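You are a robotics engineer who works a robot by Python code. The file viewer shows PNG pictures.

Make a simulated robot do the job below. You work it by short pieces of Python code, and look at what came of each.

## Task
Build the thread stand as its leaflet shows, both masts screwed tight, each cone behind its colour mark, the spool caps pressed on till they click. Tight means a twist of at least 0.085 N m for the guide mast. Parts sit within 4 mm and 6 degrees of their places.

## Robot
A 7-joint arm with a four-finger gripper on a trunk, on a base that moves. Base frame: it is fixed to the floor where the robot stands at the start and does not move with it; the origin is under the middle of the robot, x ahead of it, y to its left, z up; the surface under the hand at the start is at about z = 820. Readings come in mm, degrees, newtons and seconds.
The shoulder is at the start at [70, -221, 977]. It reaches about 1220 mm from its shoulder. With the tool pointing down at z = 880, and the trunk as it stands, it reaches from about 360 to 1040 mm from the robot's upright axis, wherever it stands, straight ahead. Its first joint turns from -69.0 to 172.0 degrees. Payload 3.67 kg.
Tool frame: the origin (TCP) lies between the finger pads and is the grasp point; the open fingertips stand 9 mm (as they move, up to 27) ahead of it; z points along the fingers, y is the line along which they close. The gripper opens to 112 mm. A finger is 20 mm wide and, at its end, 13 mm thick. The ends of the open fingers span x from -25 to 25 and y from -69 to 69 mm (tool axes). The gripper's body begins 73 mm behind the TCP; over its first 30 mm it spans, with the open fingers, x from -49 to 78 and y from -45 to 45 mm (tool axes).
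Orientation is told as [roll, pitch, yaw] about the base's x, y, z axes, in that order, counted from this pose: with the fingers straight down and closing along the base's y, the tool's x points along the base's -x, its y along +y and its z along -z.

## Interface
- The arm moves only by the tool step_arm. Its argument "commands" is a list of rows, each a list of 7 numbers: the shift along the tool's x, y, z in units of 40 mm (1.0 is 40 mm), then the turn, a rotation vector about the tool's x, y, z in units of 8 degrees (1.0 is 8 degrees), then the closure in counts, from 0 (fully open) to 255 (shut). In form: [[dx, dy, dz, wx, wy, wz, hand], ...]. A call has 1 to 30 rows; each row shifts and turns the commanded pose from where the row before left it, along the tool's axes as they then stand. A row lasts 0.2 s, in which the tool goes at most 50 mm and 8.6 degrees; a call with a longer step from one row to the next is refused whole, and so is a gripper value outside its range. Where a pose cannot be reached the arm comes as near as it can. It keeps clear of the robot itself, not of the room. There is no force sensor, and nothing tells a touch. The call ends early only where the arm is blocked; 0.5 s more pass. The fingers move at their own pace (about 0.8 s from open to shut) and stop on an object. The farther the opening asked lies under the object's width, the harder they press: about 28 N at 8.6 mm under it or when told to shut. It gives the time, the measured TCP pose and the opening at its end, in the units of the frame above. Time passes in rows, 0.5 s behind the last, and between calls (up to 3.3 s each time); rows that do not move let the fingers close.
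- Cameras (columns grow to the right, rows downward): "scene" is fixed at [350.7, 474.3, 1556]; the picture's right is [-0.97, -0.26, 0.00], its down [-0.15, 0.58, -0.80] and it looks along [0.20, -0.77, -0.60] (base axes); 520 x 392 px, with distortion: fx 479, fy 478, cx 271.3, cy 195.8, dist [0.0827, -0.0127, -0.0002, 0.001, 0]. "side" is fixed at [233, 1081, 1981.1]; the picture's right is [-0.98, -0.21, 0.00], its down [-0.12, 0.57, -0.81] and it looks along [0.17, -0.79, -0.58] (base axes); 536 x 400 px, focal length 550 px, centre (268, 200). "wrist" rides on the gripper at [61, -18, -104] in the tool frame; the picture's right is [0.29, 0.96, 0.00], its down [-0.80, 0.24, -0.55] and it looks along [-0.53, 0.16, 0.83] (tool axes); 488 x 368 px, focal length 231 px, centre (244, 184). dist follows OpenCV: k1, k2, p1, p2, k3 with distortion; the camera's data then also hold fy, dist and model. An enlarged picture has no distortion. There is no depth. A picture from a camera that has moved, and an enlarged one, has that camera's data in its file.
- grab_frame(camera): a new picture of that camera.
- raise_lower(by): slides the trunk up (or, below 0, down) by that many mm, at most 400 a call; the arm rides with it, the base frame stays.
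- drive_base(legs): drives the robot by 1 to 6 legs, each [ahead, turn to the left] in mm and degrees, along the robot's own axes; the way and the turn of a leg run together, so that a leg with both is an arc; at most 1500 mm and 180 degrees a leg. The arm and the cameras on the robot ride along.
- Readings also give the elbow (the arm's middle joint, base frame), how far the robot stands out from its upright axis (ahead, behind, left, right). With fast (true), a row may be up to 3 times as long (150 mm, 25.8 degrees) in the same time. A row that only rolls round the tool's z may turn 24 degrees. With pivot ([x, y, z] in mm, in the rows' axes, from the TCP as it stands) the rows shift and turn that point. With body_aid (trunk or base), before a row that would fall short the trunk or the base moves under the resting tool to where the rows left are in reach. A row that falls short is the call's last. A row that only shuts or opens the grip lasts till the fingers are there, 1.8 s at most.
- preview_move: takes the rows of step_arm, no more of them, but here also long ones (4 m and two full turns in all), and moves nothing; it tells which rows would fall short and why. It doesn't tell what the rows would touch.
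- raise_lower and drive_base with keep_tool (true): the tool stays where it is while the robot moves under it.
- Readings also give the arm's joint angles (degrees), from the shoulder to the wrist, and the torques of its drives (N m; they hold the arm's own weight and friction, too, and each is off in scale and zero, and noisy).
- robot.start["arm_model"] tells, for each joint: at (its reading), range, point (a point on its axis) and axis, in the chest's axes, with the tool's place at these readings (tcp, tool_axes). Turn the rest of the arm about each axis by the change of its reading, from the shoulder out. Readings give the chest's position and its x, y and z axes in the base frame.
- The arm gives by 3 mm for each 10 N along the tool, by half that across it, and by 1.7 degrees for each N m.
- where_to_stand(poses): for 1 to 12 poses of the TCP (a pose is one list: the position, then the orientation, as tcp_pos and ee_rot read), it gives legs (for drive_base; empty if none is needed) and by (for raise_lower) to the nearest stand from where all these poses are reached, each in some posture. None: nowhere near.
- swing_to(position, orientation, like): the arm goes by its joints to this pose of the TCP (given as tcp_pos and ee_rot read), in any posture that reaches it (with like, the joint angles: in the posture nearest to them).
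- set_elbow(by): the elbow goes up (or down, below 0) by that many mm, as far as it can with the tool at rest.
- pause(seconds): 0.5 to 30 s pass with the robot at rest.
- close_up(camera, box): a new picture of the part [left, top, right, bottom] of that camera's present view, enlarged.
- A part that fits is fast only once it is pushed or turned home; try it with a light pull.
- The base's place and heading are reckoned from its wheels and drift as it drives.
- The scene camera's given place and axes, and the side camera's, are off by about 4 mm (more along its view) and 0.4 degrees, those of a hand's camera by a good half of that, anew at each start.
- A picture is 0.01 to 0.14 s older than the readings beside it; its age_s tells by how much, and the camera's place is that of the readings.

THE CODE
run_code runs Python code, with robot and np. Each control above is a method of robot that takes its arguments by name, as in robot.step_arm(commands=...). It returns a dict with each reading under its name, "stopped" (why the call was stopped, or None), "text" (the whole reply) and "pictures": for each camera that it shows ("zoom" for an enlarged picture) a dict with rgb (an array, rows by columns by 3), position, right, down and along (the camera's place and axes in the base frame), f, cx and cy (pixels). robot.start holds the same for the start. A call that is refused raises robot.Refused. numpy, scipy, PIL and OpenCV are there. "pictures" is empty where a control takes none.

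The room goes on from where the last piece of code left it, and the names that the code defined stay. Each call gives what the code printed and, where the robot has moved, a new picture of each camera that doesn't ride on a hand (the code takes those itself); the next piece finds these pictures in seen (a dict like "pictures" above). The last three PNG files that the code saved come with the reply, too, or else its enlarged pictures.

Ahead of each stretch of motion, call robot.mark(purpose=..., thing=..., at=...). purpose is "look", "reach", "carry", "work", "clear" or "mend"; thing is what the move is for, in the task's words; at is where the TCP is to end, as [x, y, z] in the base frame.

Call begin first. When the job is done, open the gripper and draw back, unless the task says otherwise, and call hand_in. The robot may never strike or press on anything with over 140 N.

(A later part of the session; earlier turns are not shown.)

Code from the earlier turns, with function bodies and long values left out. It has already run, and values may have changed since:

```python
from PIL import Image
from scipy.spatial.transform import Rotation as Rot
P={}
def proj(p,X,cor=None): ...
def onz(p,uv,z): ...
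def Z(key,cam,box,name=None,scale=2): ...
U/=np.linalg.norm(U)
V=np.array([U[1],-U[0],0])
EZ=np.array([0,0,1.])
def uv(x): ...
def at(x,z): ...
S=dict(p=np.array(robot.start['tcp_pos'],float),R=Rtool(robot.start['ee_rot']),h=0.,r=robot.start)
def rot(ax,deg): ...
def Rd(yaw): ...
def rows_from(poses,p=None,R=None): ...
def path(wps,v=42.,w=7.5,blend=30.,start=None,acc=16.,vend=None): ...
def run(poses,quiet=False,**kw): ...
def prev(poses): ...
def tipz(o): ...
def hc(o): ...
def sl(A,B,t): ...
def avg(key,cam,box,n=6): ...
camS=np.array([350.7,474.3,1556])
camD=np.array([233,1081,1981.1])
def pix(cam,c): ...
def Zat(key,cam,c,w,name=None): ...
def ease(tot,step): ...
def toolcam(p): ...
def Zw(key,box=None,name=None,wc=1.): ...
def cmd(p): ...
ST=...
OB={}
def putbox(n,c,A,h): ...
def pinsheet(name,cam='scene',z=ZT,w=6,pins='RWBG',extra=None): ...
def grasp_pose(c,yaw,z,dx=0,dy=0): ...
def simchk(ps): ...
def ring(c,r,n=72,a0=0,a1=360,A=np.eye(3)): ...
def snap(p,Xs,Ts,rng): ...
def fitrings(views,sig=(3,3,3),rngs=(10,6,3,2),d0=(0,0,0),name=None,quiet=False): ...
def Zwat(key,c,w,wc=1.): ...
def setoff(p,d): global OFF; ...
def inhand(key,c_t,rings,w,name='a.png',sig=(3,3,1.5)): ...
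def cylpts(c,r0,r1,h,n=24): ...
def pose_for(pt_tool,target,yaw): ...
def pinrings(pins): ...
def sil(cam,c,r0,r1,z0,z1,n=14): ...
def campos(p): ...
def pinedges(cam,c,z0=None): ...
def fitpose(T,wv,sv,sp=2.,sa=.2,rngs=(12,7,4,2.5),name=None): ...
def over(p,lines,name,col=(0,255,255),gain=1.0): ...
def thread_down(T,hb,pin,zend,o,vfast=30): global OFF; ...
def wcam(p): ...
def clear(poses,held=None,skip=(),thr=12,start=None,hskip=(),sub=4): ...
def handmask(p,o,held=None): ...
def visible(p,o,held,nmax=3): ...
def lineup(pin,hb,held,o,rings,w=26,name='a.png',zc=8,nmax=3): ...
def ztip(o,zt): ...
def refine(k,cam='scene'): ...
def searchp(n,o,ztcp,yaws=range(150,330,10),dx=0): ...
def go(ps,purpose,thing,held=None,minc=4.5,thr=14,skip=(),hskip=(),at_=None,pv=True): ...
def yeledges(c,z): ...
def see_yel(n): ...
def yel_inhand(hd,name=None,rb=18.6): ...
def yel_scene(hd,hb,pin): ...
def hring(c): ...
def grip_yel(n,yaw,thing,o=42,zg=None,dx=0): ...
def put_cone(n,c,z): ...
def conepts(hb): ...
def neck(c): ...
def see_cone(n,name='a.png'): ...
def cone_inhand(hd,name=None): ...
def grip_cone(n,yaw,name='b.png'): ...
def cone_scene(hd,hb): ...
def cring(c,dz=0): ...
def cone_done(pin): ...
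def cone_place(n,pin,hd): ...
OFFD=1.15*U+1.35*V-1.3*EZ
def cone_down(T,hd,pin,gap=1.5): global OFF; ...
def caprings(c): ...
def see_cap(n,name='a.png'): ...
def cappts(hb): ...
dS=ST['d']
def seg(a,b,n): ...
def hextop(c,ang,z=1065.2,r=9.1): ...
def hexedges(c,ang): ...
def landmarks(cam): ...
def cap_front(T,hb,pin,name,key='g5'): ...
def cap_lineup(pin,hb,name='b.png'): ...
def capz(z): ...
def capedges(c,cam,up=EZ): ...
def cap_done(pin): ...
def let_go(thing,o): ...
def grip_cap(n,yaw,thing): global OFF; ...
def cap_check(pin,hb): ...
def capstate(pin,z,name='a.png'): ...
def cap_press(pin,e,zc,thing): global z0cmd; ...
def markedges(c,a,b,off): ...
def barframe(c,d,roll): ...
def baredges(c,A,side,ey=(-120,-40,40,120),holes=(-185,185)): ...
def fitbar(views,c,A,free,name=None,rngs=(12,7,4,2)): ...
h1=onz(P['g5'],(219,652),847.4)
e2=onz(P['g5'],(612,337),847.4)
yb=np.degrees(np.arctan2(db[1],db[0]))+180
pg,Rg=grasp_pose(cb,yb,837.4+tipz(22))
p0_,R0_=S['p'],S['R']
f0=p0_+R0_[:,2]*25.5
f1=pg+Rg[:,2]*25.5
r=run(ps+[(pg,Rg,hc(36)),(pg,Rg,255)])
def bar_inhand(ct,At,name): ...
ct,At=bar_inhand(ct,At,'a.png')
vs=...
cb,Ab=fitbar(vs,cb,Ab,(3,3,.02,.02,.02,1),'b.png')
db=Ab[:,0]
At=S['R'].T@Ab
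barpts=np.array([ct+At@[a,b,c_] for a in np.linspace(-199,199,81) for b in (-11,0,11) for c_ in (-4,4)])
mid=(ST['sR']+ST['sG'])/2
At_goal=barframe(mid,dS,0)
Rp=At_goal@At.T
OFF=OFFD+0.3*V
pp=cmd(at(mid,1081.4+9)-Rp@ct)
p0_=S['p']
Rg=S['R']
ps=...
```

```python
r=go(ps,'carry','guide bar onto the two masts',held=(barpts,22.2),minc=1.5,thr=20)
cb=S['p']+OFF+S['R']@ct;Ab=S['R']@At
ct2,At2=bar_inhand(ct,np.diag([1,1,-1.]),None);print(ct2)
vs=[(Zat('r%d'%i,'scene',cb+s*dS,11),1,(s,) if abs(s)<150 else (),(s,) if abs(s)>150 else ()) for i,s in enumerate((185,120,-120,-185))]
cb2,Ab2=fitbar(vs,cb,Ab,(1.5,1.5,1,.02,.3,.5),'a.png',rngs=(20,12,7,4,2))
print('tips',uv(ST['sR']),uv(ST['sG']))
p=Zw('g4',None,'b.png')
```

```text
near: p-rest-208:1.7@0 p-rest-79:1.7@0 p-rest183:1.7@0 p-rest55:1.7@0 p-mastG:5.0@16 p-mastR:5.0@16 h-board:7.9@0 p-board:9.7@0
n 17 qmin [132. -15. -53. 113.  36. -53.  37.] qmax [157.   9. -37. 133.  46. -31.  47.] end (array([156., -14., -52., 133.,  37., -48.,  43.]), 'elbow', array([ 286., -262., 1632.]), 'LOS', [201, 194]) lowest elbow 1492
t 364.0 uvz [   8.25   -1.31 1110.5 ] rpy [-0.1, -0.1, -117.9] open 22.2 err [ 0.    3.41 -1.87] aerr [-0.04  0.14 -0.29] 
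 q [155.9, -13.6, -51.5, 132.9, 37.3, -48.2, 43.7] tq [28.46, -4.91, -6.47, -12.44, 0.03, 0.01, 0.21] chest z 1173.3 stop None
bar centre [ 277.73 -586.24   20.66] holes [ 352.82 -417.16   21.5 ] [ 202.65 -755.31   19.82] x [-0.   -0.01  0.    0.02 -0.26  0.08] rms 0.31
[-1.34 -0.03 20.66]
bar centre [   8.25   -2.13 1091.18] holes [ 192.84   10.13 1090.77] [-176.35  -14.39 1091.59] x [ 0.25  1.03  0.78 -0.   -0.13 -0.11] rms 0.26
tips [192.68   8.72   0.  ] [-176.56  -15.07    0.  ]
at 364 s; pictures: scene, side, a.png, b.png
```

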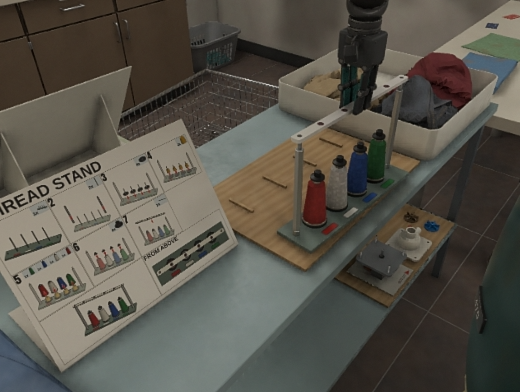

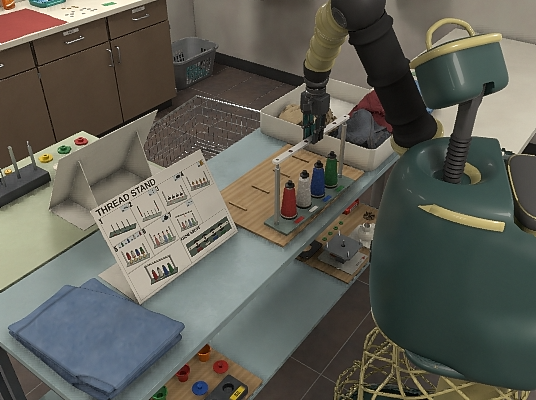

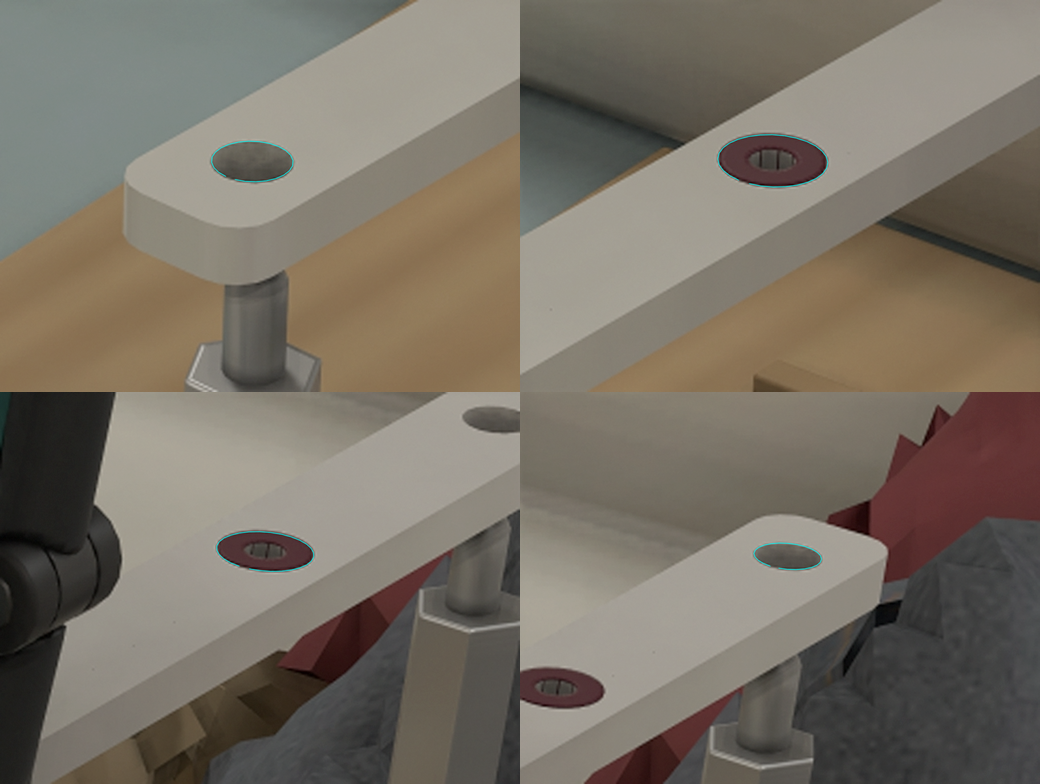

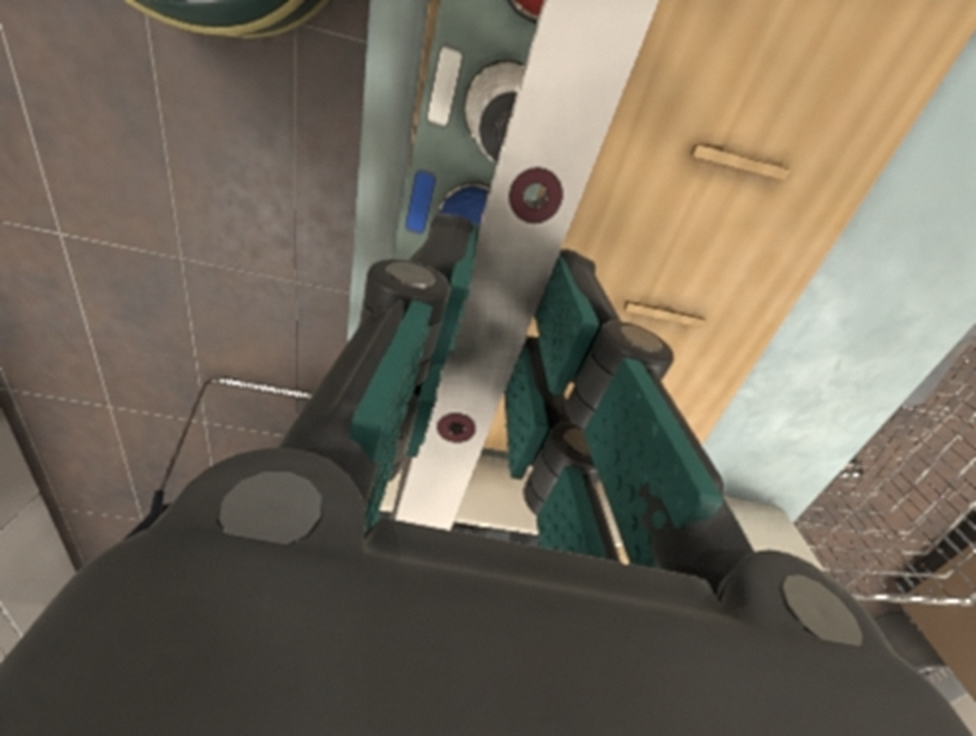

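```python
p=Zw('g4',None);wv=visible(p,22,np.array([ct+At@[a,b,c_] for a in (-60,75) for b in (-11,11) for c_ in (-4,4)]),4)
Tm=p['T'];Atm=Tm[1].T@Ab2;Atm=At
sv=[]
for cam in ('scene','side'):
    for s in (185,-185):
        pz=avg('r',cam,(lambda x,y:[x-10,y-7.5,x+10,y+7.5])(*pix(cam,cb+s*dS-4*EZ)),2);sv.append((pz,[ring(ct+s*At[:,0]+4*At[:,2],5,32,A=At)]))
T=fitpose(Tm,wv,sv,name='a.png',sa=.15,sp=1.5,rngs=(20,12,7,3,1.5,1.5))
for s,c in ((185,'sR'),(-185,'sG')): print(c,'hole - tip',np.round(uv(T[0]+T[1]@(ct+s*At[:,0]-4*At[:,2]))-uv(at(ST[c],1081.4)),2))
for (pz,_),c in zip(sv,['sR','sG']*2):
    cam=np.array(camS if pz['cam']=='scene' else camD);print(pz['cam'],c,end=' ');d=fitrings([(pz,sil(cam,ST[c],4,4,1067,1075,12))],sig=(1,1,.01),rngs=(8,4,2))
```

```text
landmarks ['markW', 'markB']
pose shift uvz [1.49 0.42 0.85] rot [-0.16 -0.03  0.09] [(59, 60), (33, 37), (32, 32), (32, 32), (32, 32), (32, 32)]
sR hole - tip [0.39 1.27 5.39]
sG hole - tip [0.44 0.45 6.25]
scene sR shift uvz [0.06 0.15 0.  ] inliers 24 of 24
scene sG shift uvz [ 0.01 -0.04 -0.  ] inliers 20 of 24
side sR shift uvz [0.04 0.1  0.  ] inliers 24 of 24
side sG shift uvz [-0.09 -0.19  0.  ] inliers 18 of 24
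at 364 s; pictures: a.png
```

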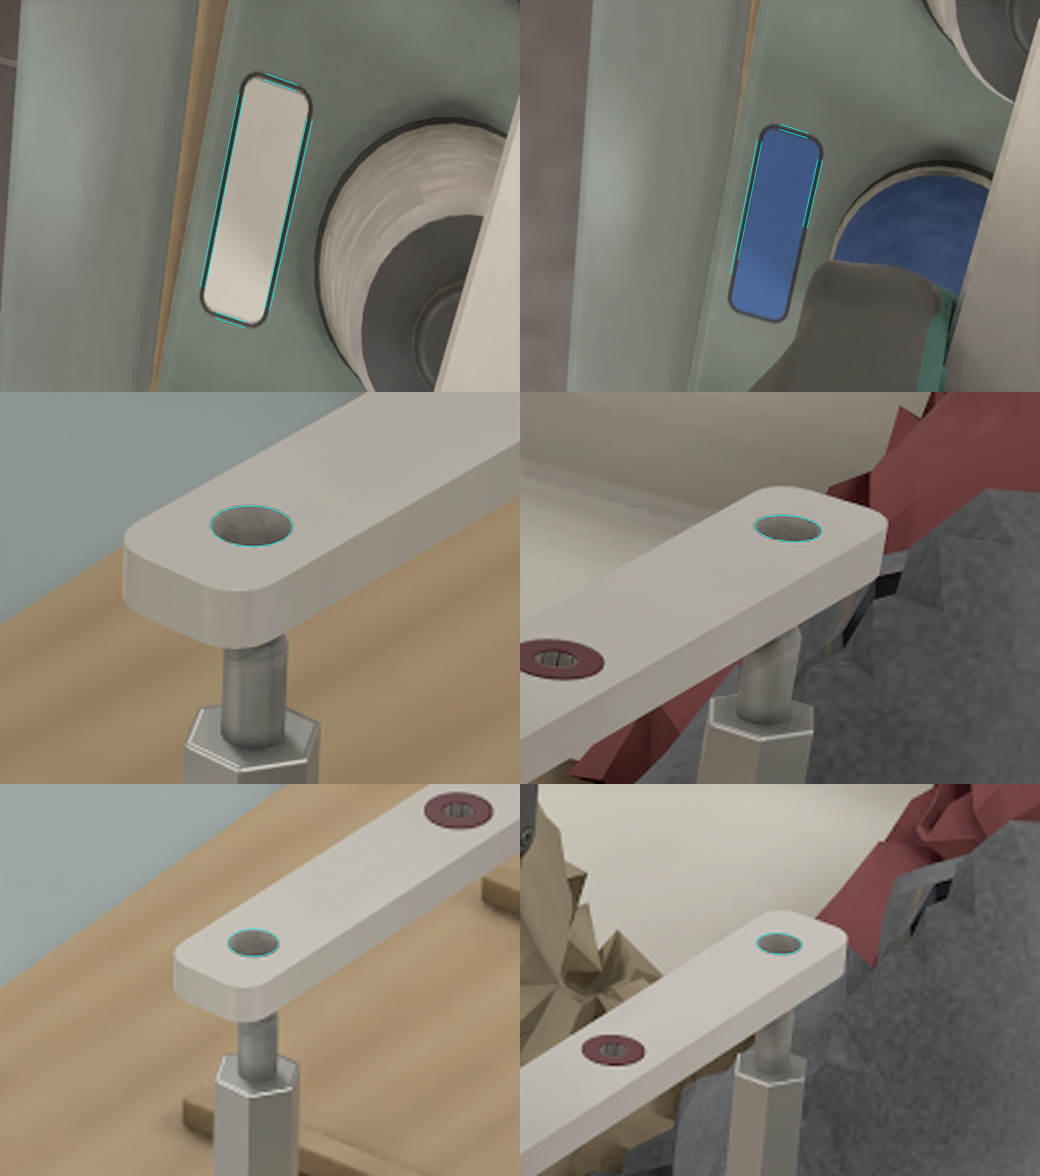

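```python
p0=S['p'].copy();R0=S['R'].copy()
R1=rot(EZ,0.12)@R0
pa=p0-0.4*U-0.85*V-2.5*EZ
pb=pa-8.5*EZ
ps=path([(pa,R1,255,2.5,1.),(pb,R1,255,2.5)])
print(len(ps))
robot.mark(purpose='carry',thing='guide bar',at=list(pa-19.5*EZ))
r=run(ps)
print(r['joint torques'] if 'joint torques' in r else list(r.keys()))
print('err',np.round(np.array(r['tcp_pos'])-S['p'],2))
for k,n in (('sR','a.png'),('sG','b.png')):
    Zat('e'+k,'scene',at(ST[k],1076),16,n)
```

```text
5
t 365.5 uvz [   8.77   -4.82 1099.9 ] rpy [-0.1, 0.0, -117.9] open 22.2 err [ 0.92  0.75 -1.47] aerr [  -0.06    0.1  -118.02] 
 q [155.6, -12.8, -50.8, 133.6, 38.0, -46.6, 43.2] tq [29.01, -6.8, -6.75, -11.92, -0.04, 0.02, 0.24] chest z 1173.3 stop None
[29.01, -6.8, -6.75, -11.92, -0.04, 0.02, 0.24]
err [ 1.06  0.53 -1.47]
Traceback (most recent call last):
  File "code201", line 12, in <module>
    Zat('e'+k,'scene',at(ST[k],1076),16,n)
    ~~~^^^^^^^^^^^^^^^^^^^^^^^^^^^^^^^^^^^
  File "code39", line 19, in Zat
    x,y=pix(cam,c);return Z(key,cam,[round(x-w),round(y-w*.754),round(x+w),round(y+w*.754)],name)
                          ~^^^^^^^^^^^^^^^^^^^^^^^^^^^^^^^^^^^^^^^^^^^^^^^^^^^^^^^^^^^^^^^^^^^^^^
  File "code8", line 3, in Z
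    p=zoom(cam,box,name,scale); p['cam']=cam; P[key]=p; return p
  File "code2", line 3, in zoom
    if name: sv(p,name,scale)
             ~~^^^^^^^^^^^^^^
TypeError: 'list' object is not callable
at 366 s; pictures: scene, side, 1009_zoom.png
```

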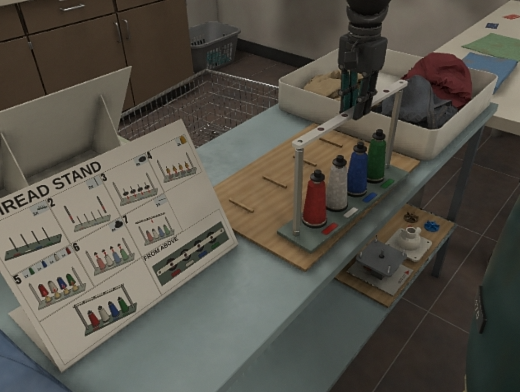

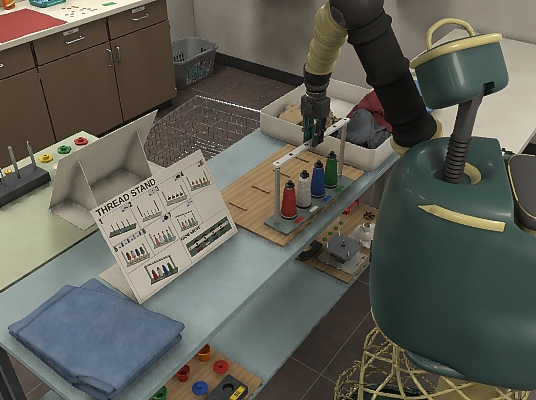

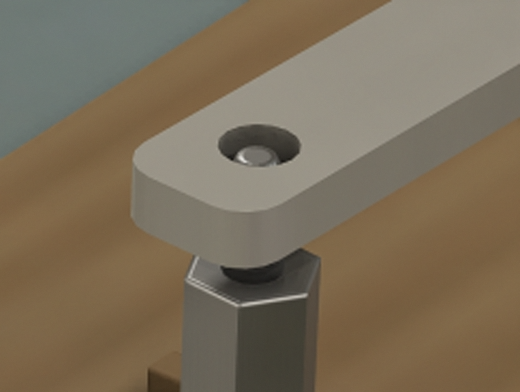

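```python
def sv(p,name,scale=1):
    im=Image.fromarray(np.clip(p['rgb'],0,255).astype(np.uint8))
    if scale and scale!=1: im=im.resize((int(im.width*scale),int(im.height*scale)),Image.LANCZOS)
    im.save(name)
Zat('esG','scene',at(ST['sG'],1076),14,'a.png')
Zat('esG2','side',at(ST['sG'],1076),14,'b.png')
```

```text
at 366 s; pictures: a.png, b.png
```

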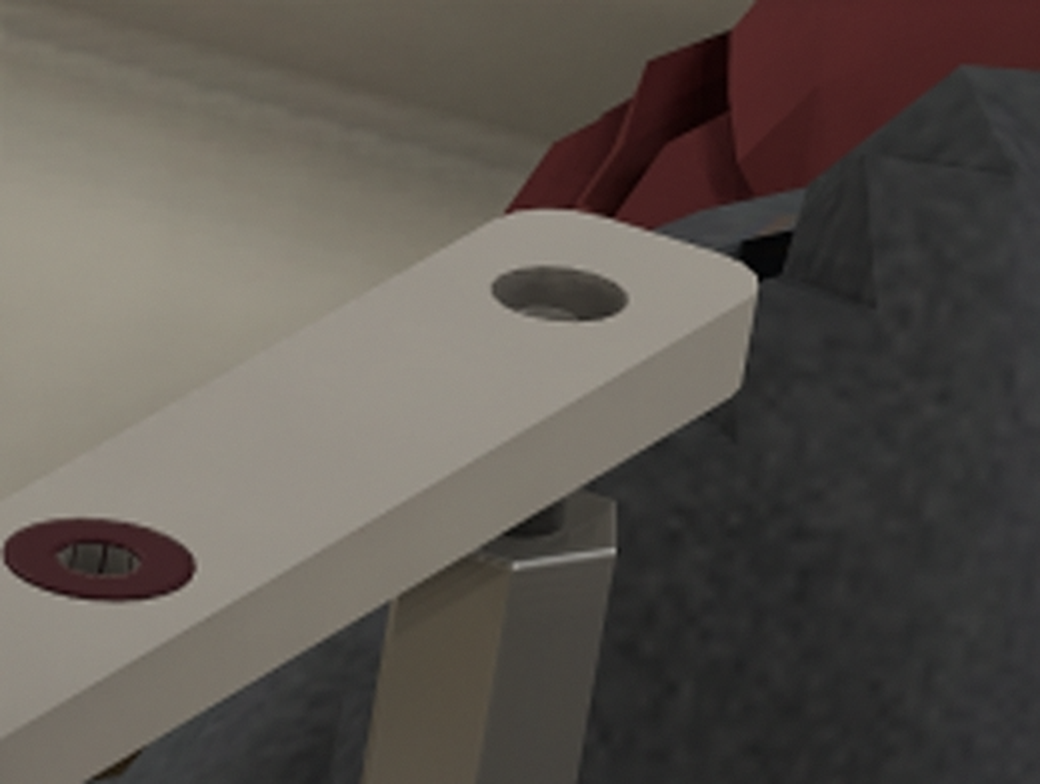

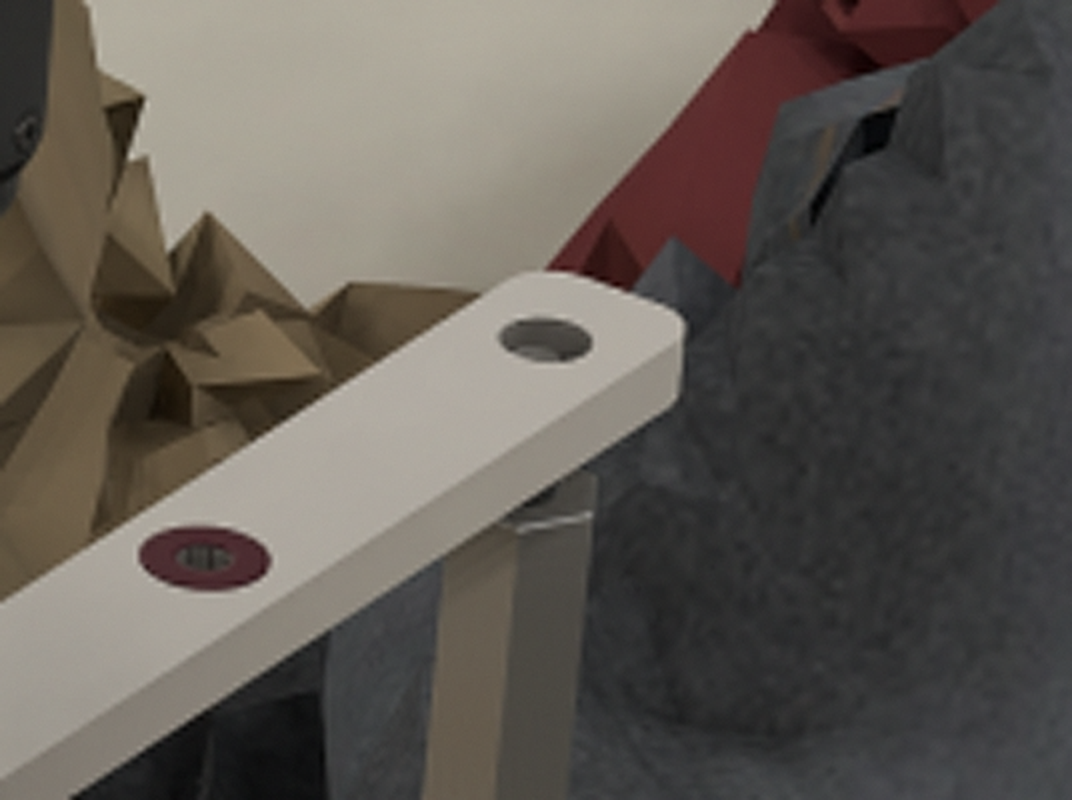

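```python
pc=S['p']-11.3*EZ
ps=path([(pc,S['R'],255,4.)])
robot.mark(purpose='carry',thing='guide bar',at=list(pc))
r=run(ps)
Zat('esR','scene',at(ST['sR'],1072),14,'a.png')
Zat('esG','scene',at(ST['sG'],1072),14,'b.png')
```

```text
t 366.4 uvz [   8.97   -3.38 1090.4 ] rpy [-0.2, 0.2, -117.9] open 22.2 err [1.12 2.19 0.33] aerr [   0.08    0.33 -118.02] 
 q [155.1, -12.0, -50.2, 134.0, 38.7, -45.4, 42.8] tq [27.98, -5.17, -5.89, -11.09, -0.12, 0.39, 0.18] chest z 1174.2 stop None
at 366 s; pictures: scene, side, a.png, b.png
```

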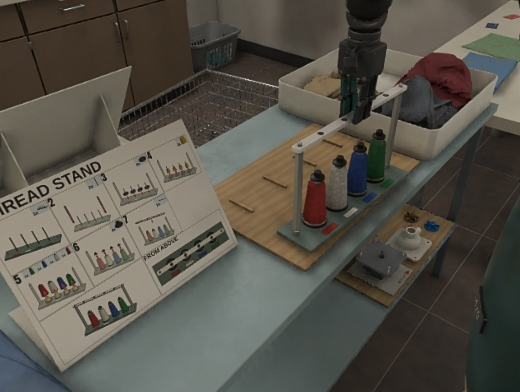

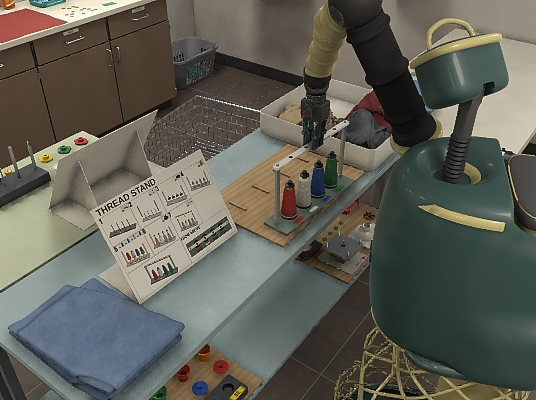

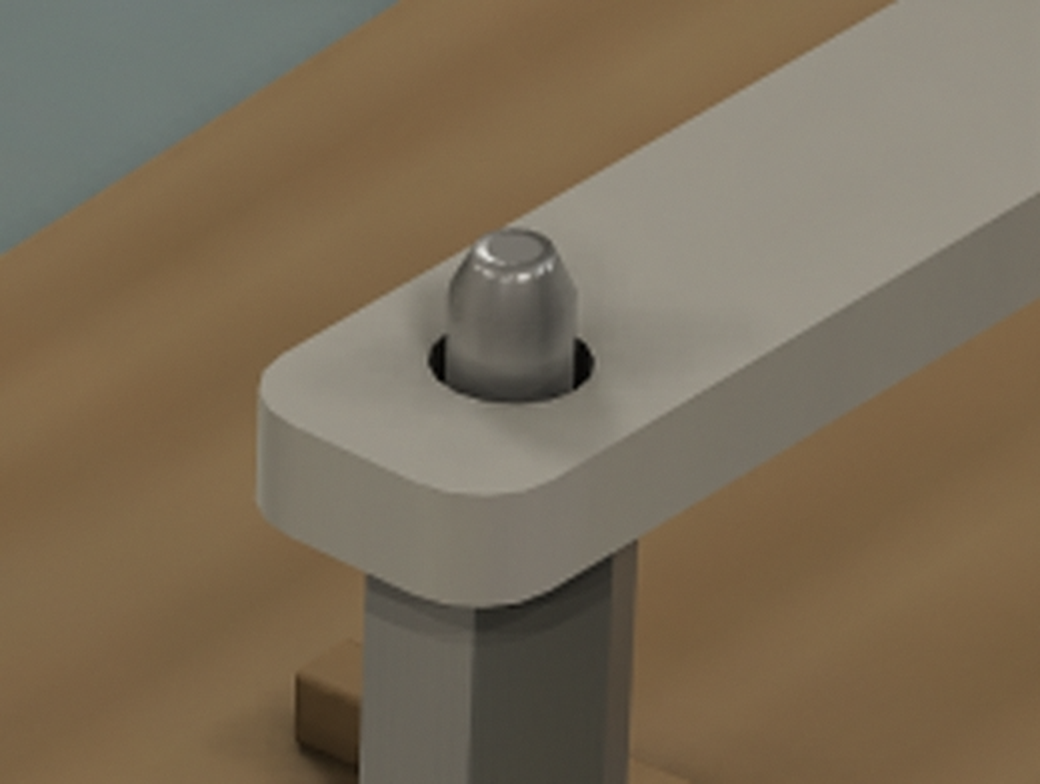

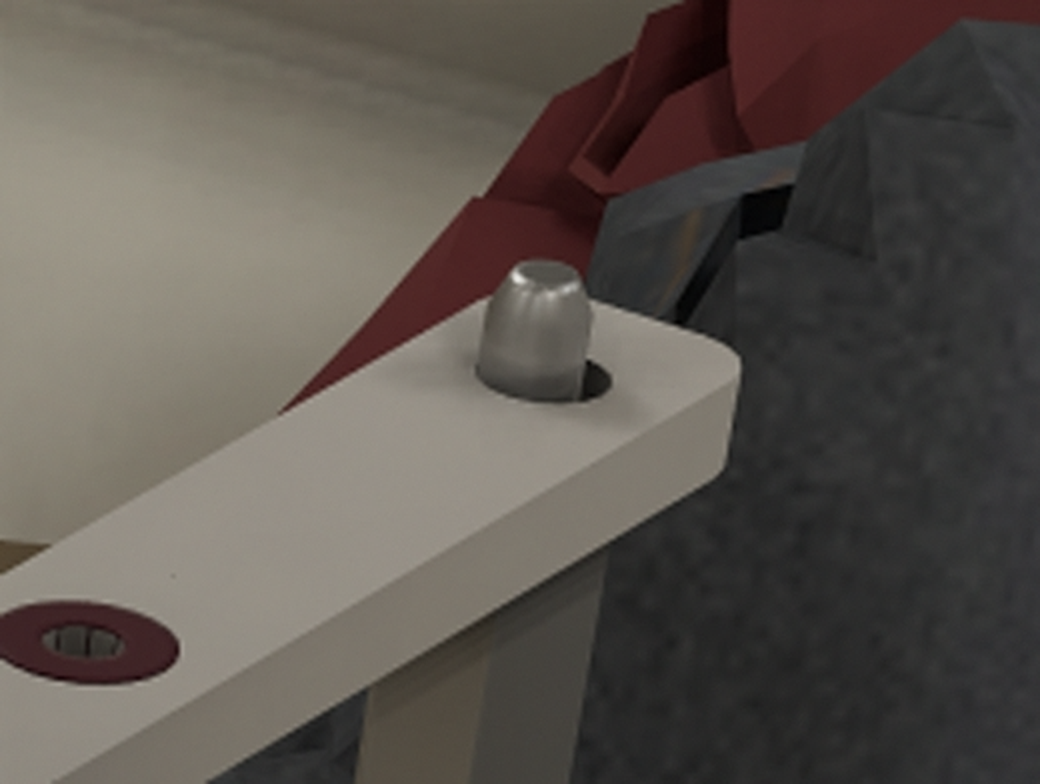

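```python
cb=(at(ST['sR'],1069.2)+at(ST['sG'],1069.2))/2
d=(ST['sR']-ST['sG']);d=d/np.linalg.norm(d)
Ab=np.column_stack([d,np.cross(EZ,d),EZ])
vs=[]
for k in ('sR','sG'):
    for cam in ('scene','side'):
        vs.append((Zat('f'+k+cam,cam,at(ST[k],1070)+(-1 if k=='sR' else 1)*d*18,26 if cam=='scene' else 22),1,True,False))
try:
    c2,A2=fitbar(vs,cb,Ab,[1,1,3,1,1,.3],'a.png')
except Exception as e:
    print('ERR',e)
print(np.round(uv(at(ST['sR'],1069.2)),2),np.round(uv(at(ST['sG'],1069.2)),2))
```

```text
ERR 'bool' object is not iterable
[ 192.68    8.72 1069.2 ] [-176.56  -15.07 1069.2 ]
at 366 s; pictures: 1018_zoom.png, 1019_zoom.png, 1020_zoom.png
```

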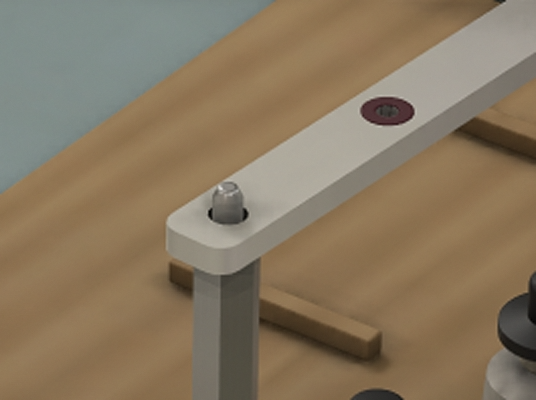

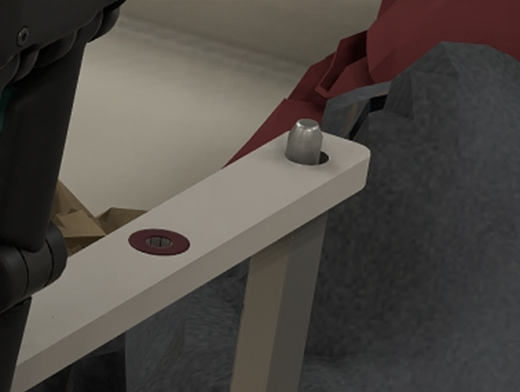

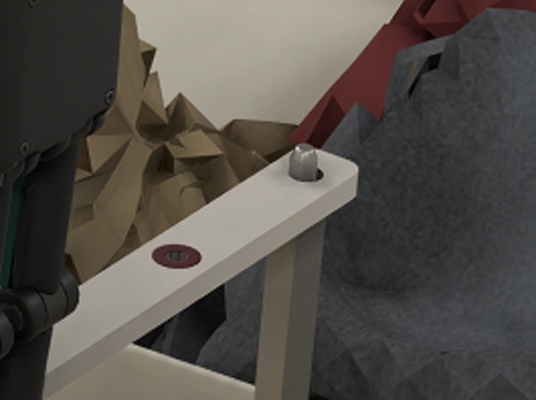

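```python
vs=[(P['fsRscene'],1,(120,),()),(P['fsRside'],1,(120,),()),(P['fsGscene'],1,(-120,),()),(P['fsGside'],1,(-120,),())]
c2,A2=fitbar(vs,cb,Ab,[.7,.7,3,1,1,.3],'a.png')
```

```text
bar centre [   7.99   -3.74 1069.52] holes [ 192.57    8.8  1069.6 ] [-176.58  -16.28 1069.43] x [-0.1   0.55  0.32 -0.2  -0.03 -0.2 ] rms 0.26
at 366 s; pictures: a.png
```

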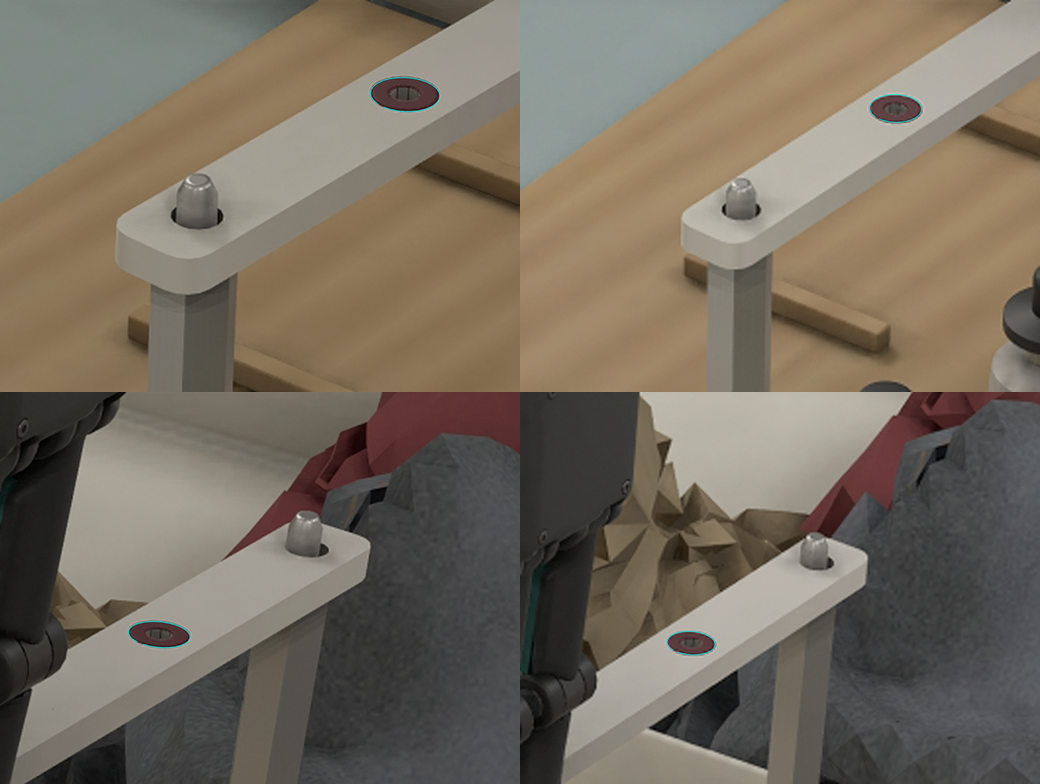

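```python
p0=S['p'].copy();R0=S['R'].copy()
ps=[(p0,R0,hc(48))]+path([(p0+45*EZ,R0,hc(80)),(p0+120*EZ,R0,0)],start=(p0,R0,hc(48)))
print(robot.preview_move(commands=rows_from(ps))['text']); simchk(ps)
robot.mark(purpose='clear',thing='guide bar',at=list(ps[-1][0]))
r=run(ps)
cc=(at(ST['W'],965)+at(ST['B'],965))/2
Zat('fin1','scene',cc,85,'a.png');Zat('fin2','side',cc,70,'b.png')
```

```text
every row is in reach
n 7 qmin [155. -19. -56. 128.  31. -60.  42.] qmax [161. -12. -50. 134.  39. -45.  47.] end (array([161., -19., -56., 128.,  31., -60.,  47.]), 'elbow', array([ 308., -319., 1641.]), 'LOS', [208, 199]) lowest elbow 1632
t 368.5 uvz [   7.07   -3.96 1208.1 ] rpy [0.1, 0.2, -117.4] open 111.4 err [-0.78  1.62 -1.97] aerr [   0.27    0.02 -117.4 ] 
 q [165.9, -15.1, -50.9, 127.8, 24.6, -57.2, 54.0] tq [22.85, -4.19, -5.59, -14.84, -0.09, -0.1, 0.23] chest z 1173.0 stop None
at 368 s; pictures: scene, side, a.png, b.png
```

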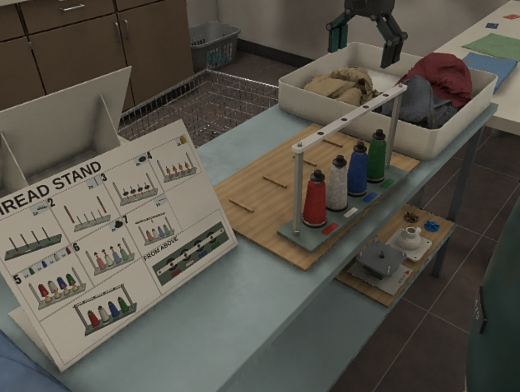

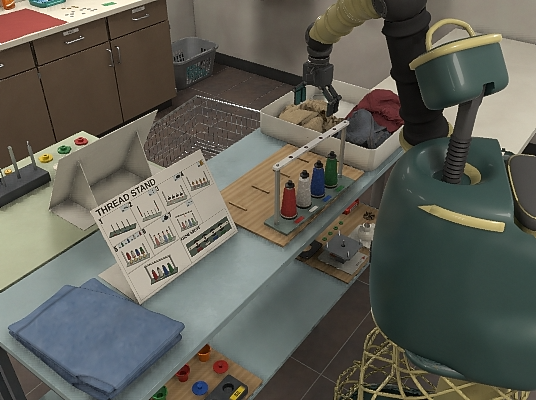

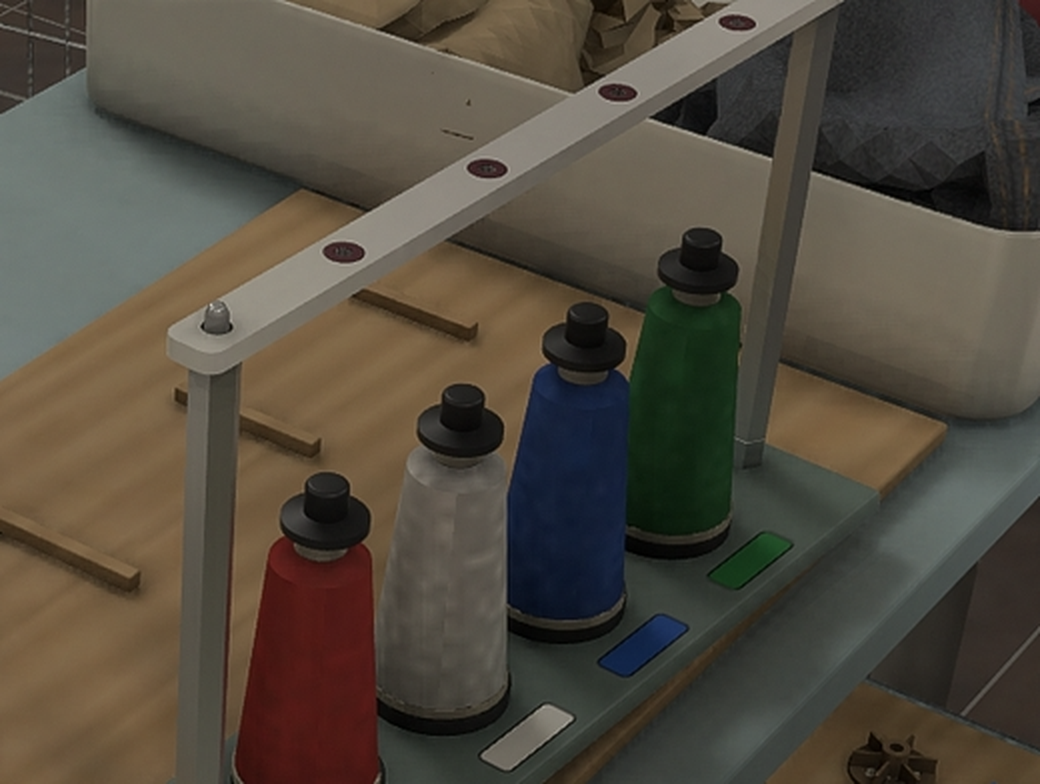

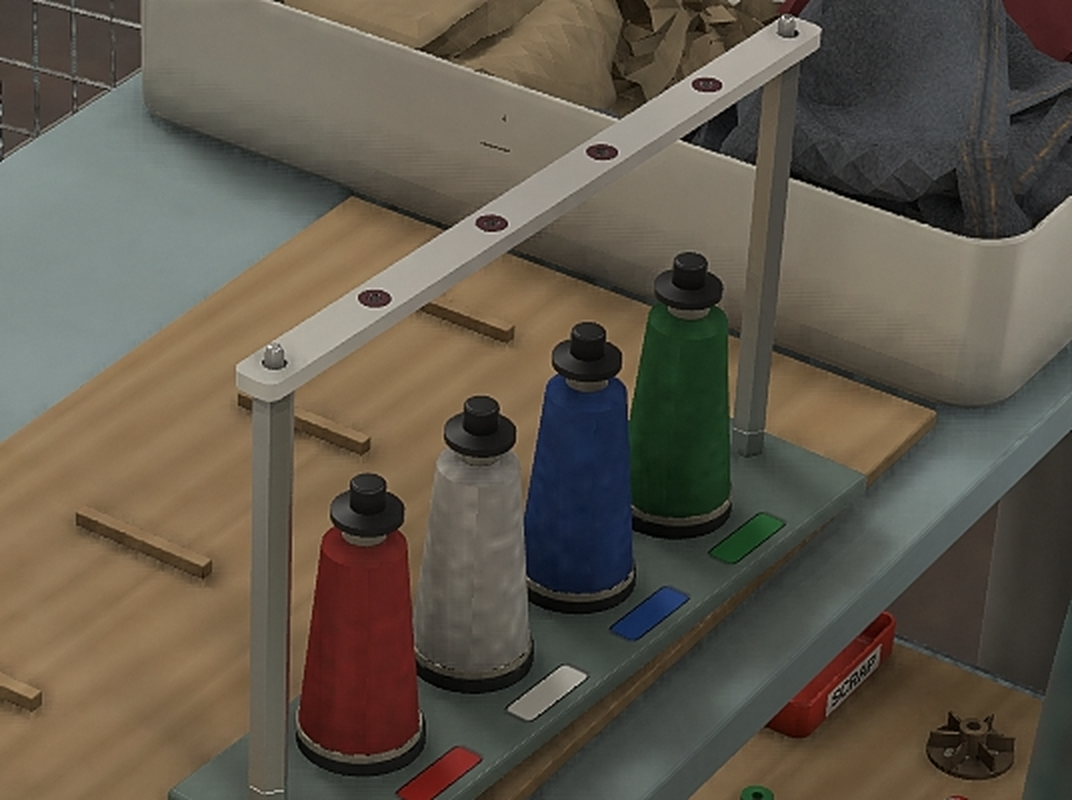

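```python
for pin in 'RWBG': print(pin,end=' ');capstate(pin,964.5,None)
vs=[]
for k,s in (('sR',120),('sG',-120)):
    for cam in ('scene','side'):
        vs.append((Zat('f'+k+cam,cam,at(ST[k],1070)-np.sign(s)*d*18,26 if cam=='scene' else 22),1,(s,),()))
c2,A2=fitbar(vs,cb,Ab,[.7,.7,3,1,1,.3])
Z('lf1','scene',[0,140,250,328],'a.png');Z('lf2','scene',[60,215,240,351],'b.png');Z('lf3','scene',[200,80,440,280],'c.png')
```

```text
R cap bottom z 964.30 score 0.71
W cap bottom z 964.30 score 0.81
B cap bottom z 964.30 score 0.76
G cap bottom z 964.30 score 0.74
bar centre [   7.97   -3.68 1069.48] holes [ 192.55    8.82 1069.56] [-176.61  -16.18 1069.4 ] x [-0.12  0.5   0.28 -0.21 -0.03 -0.19] rms 0.26
at 368 s; pictures: a.png, b.png, c.png
```

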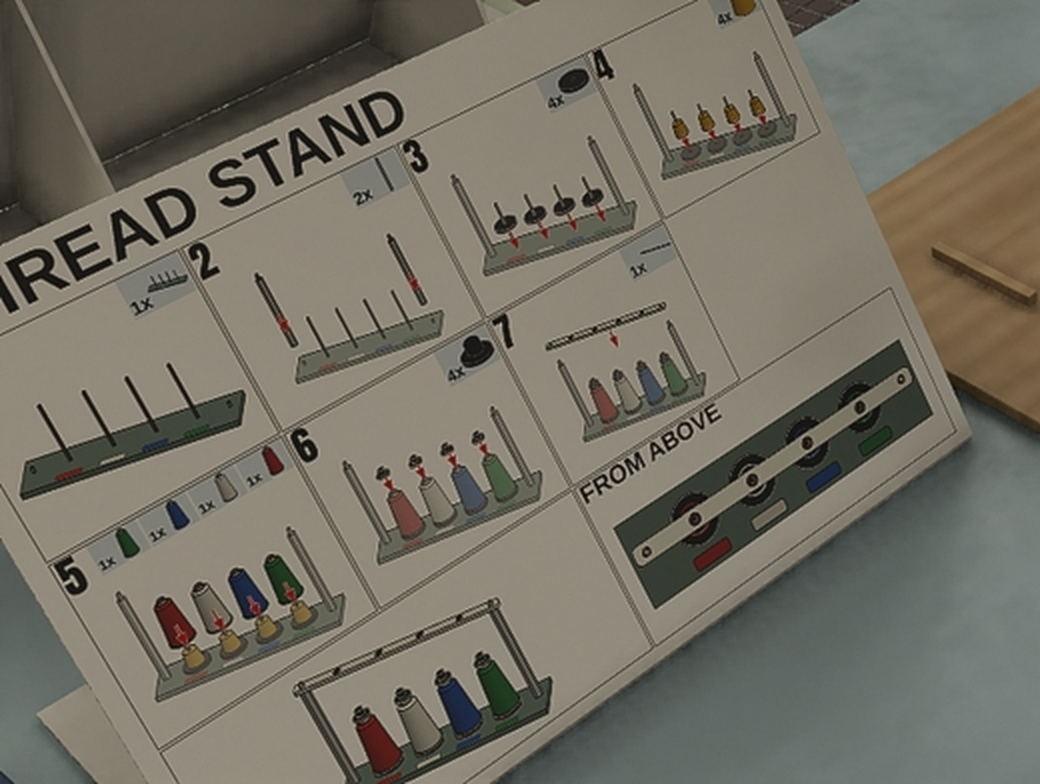

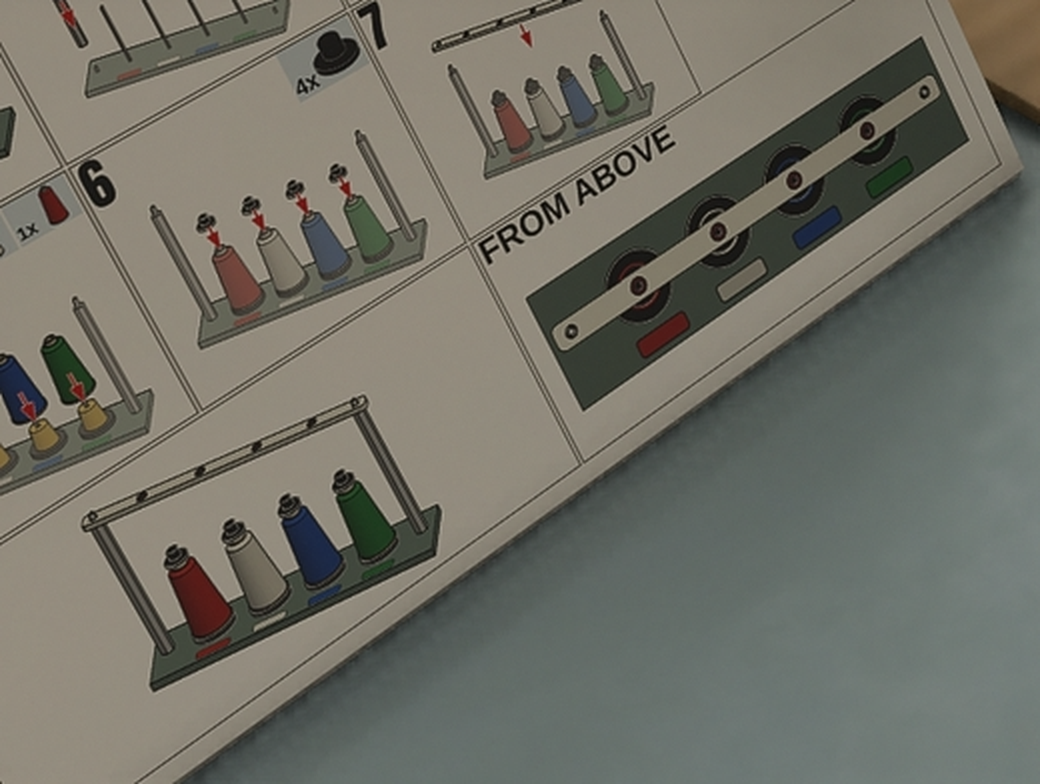

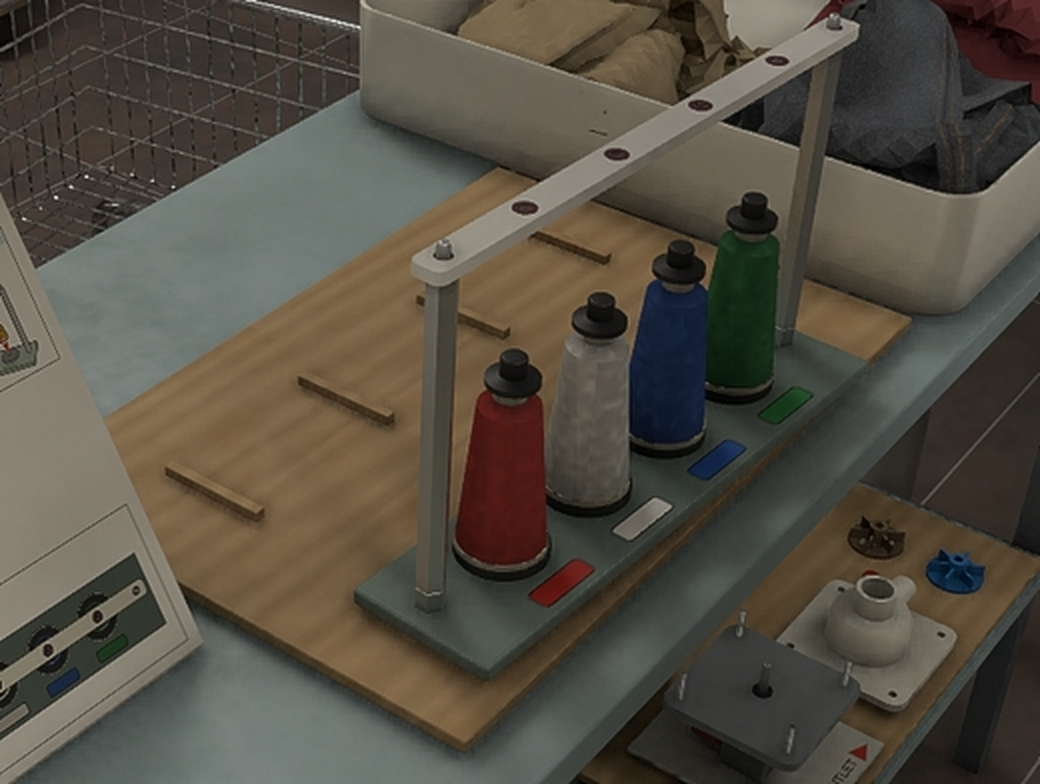

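Request:
hand_in()

```text
Handed in.
```

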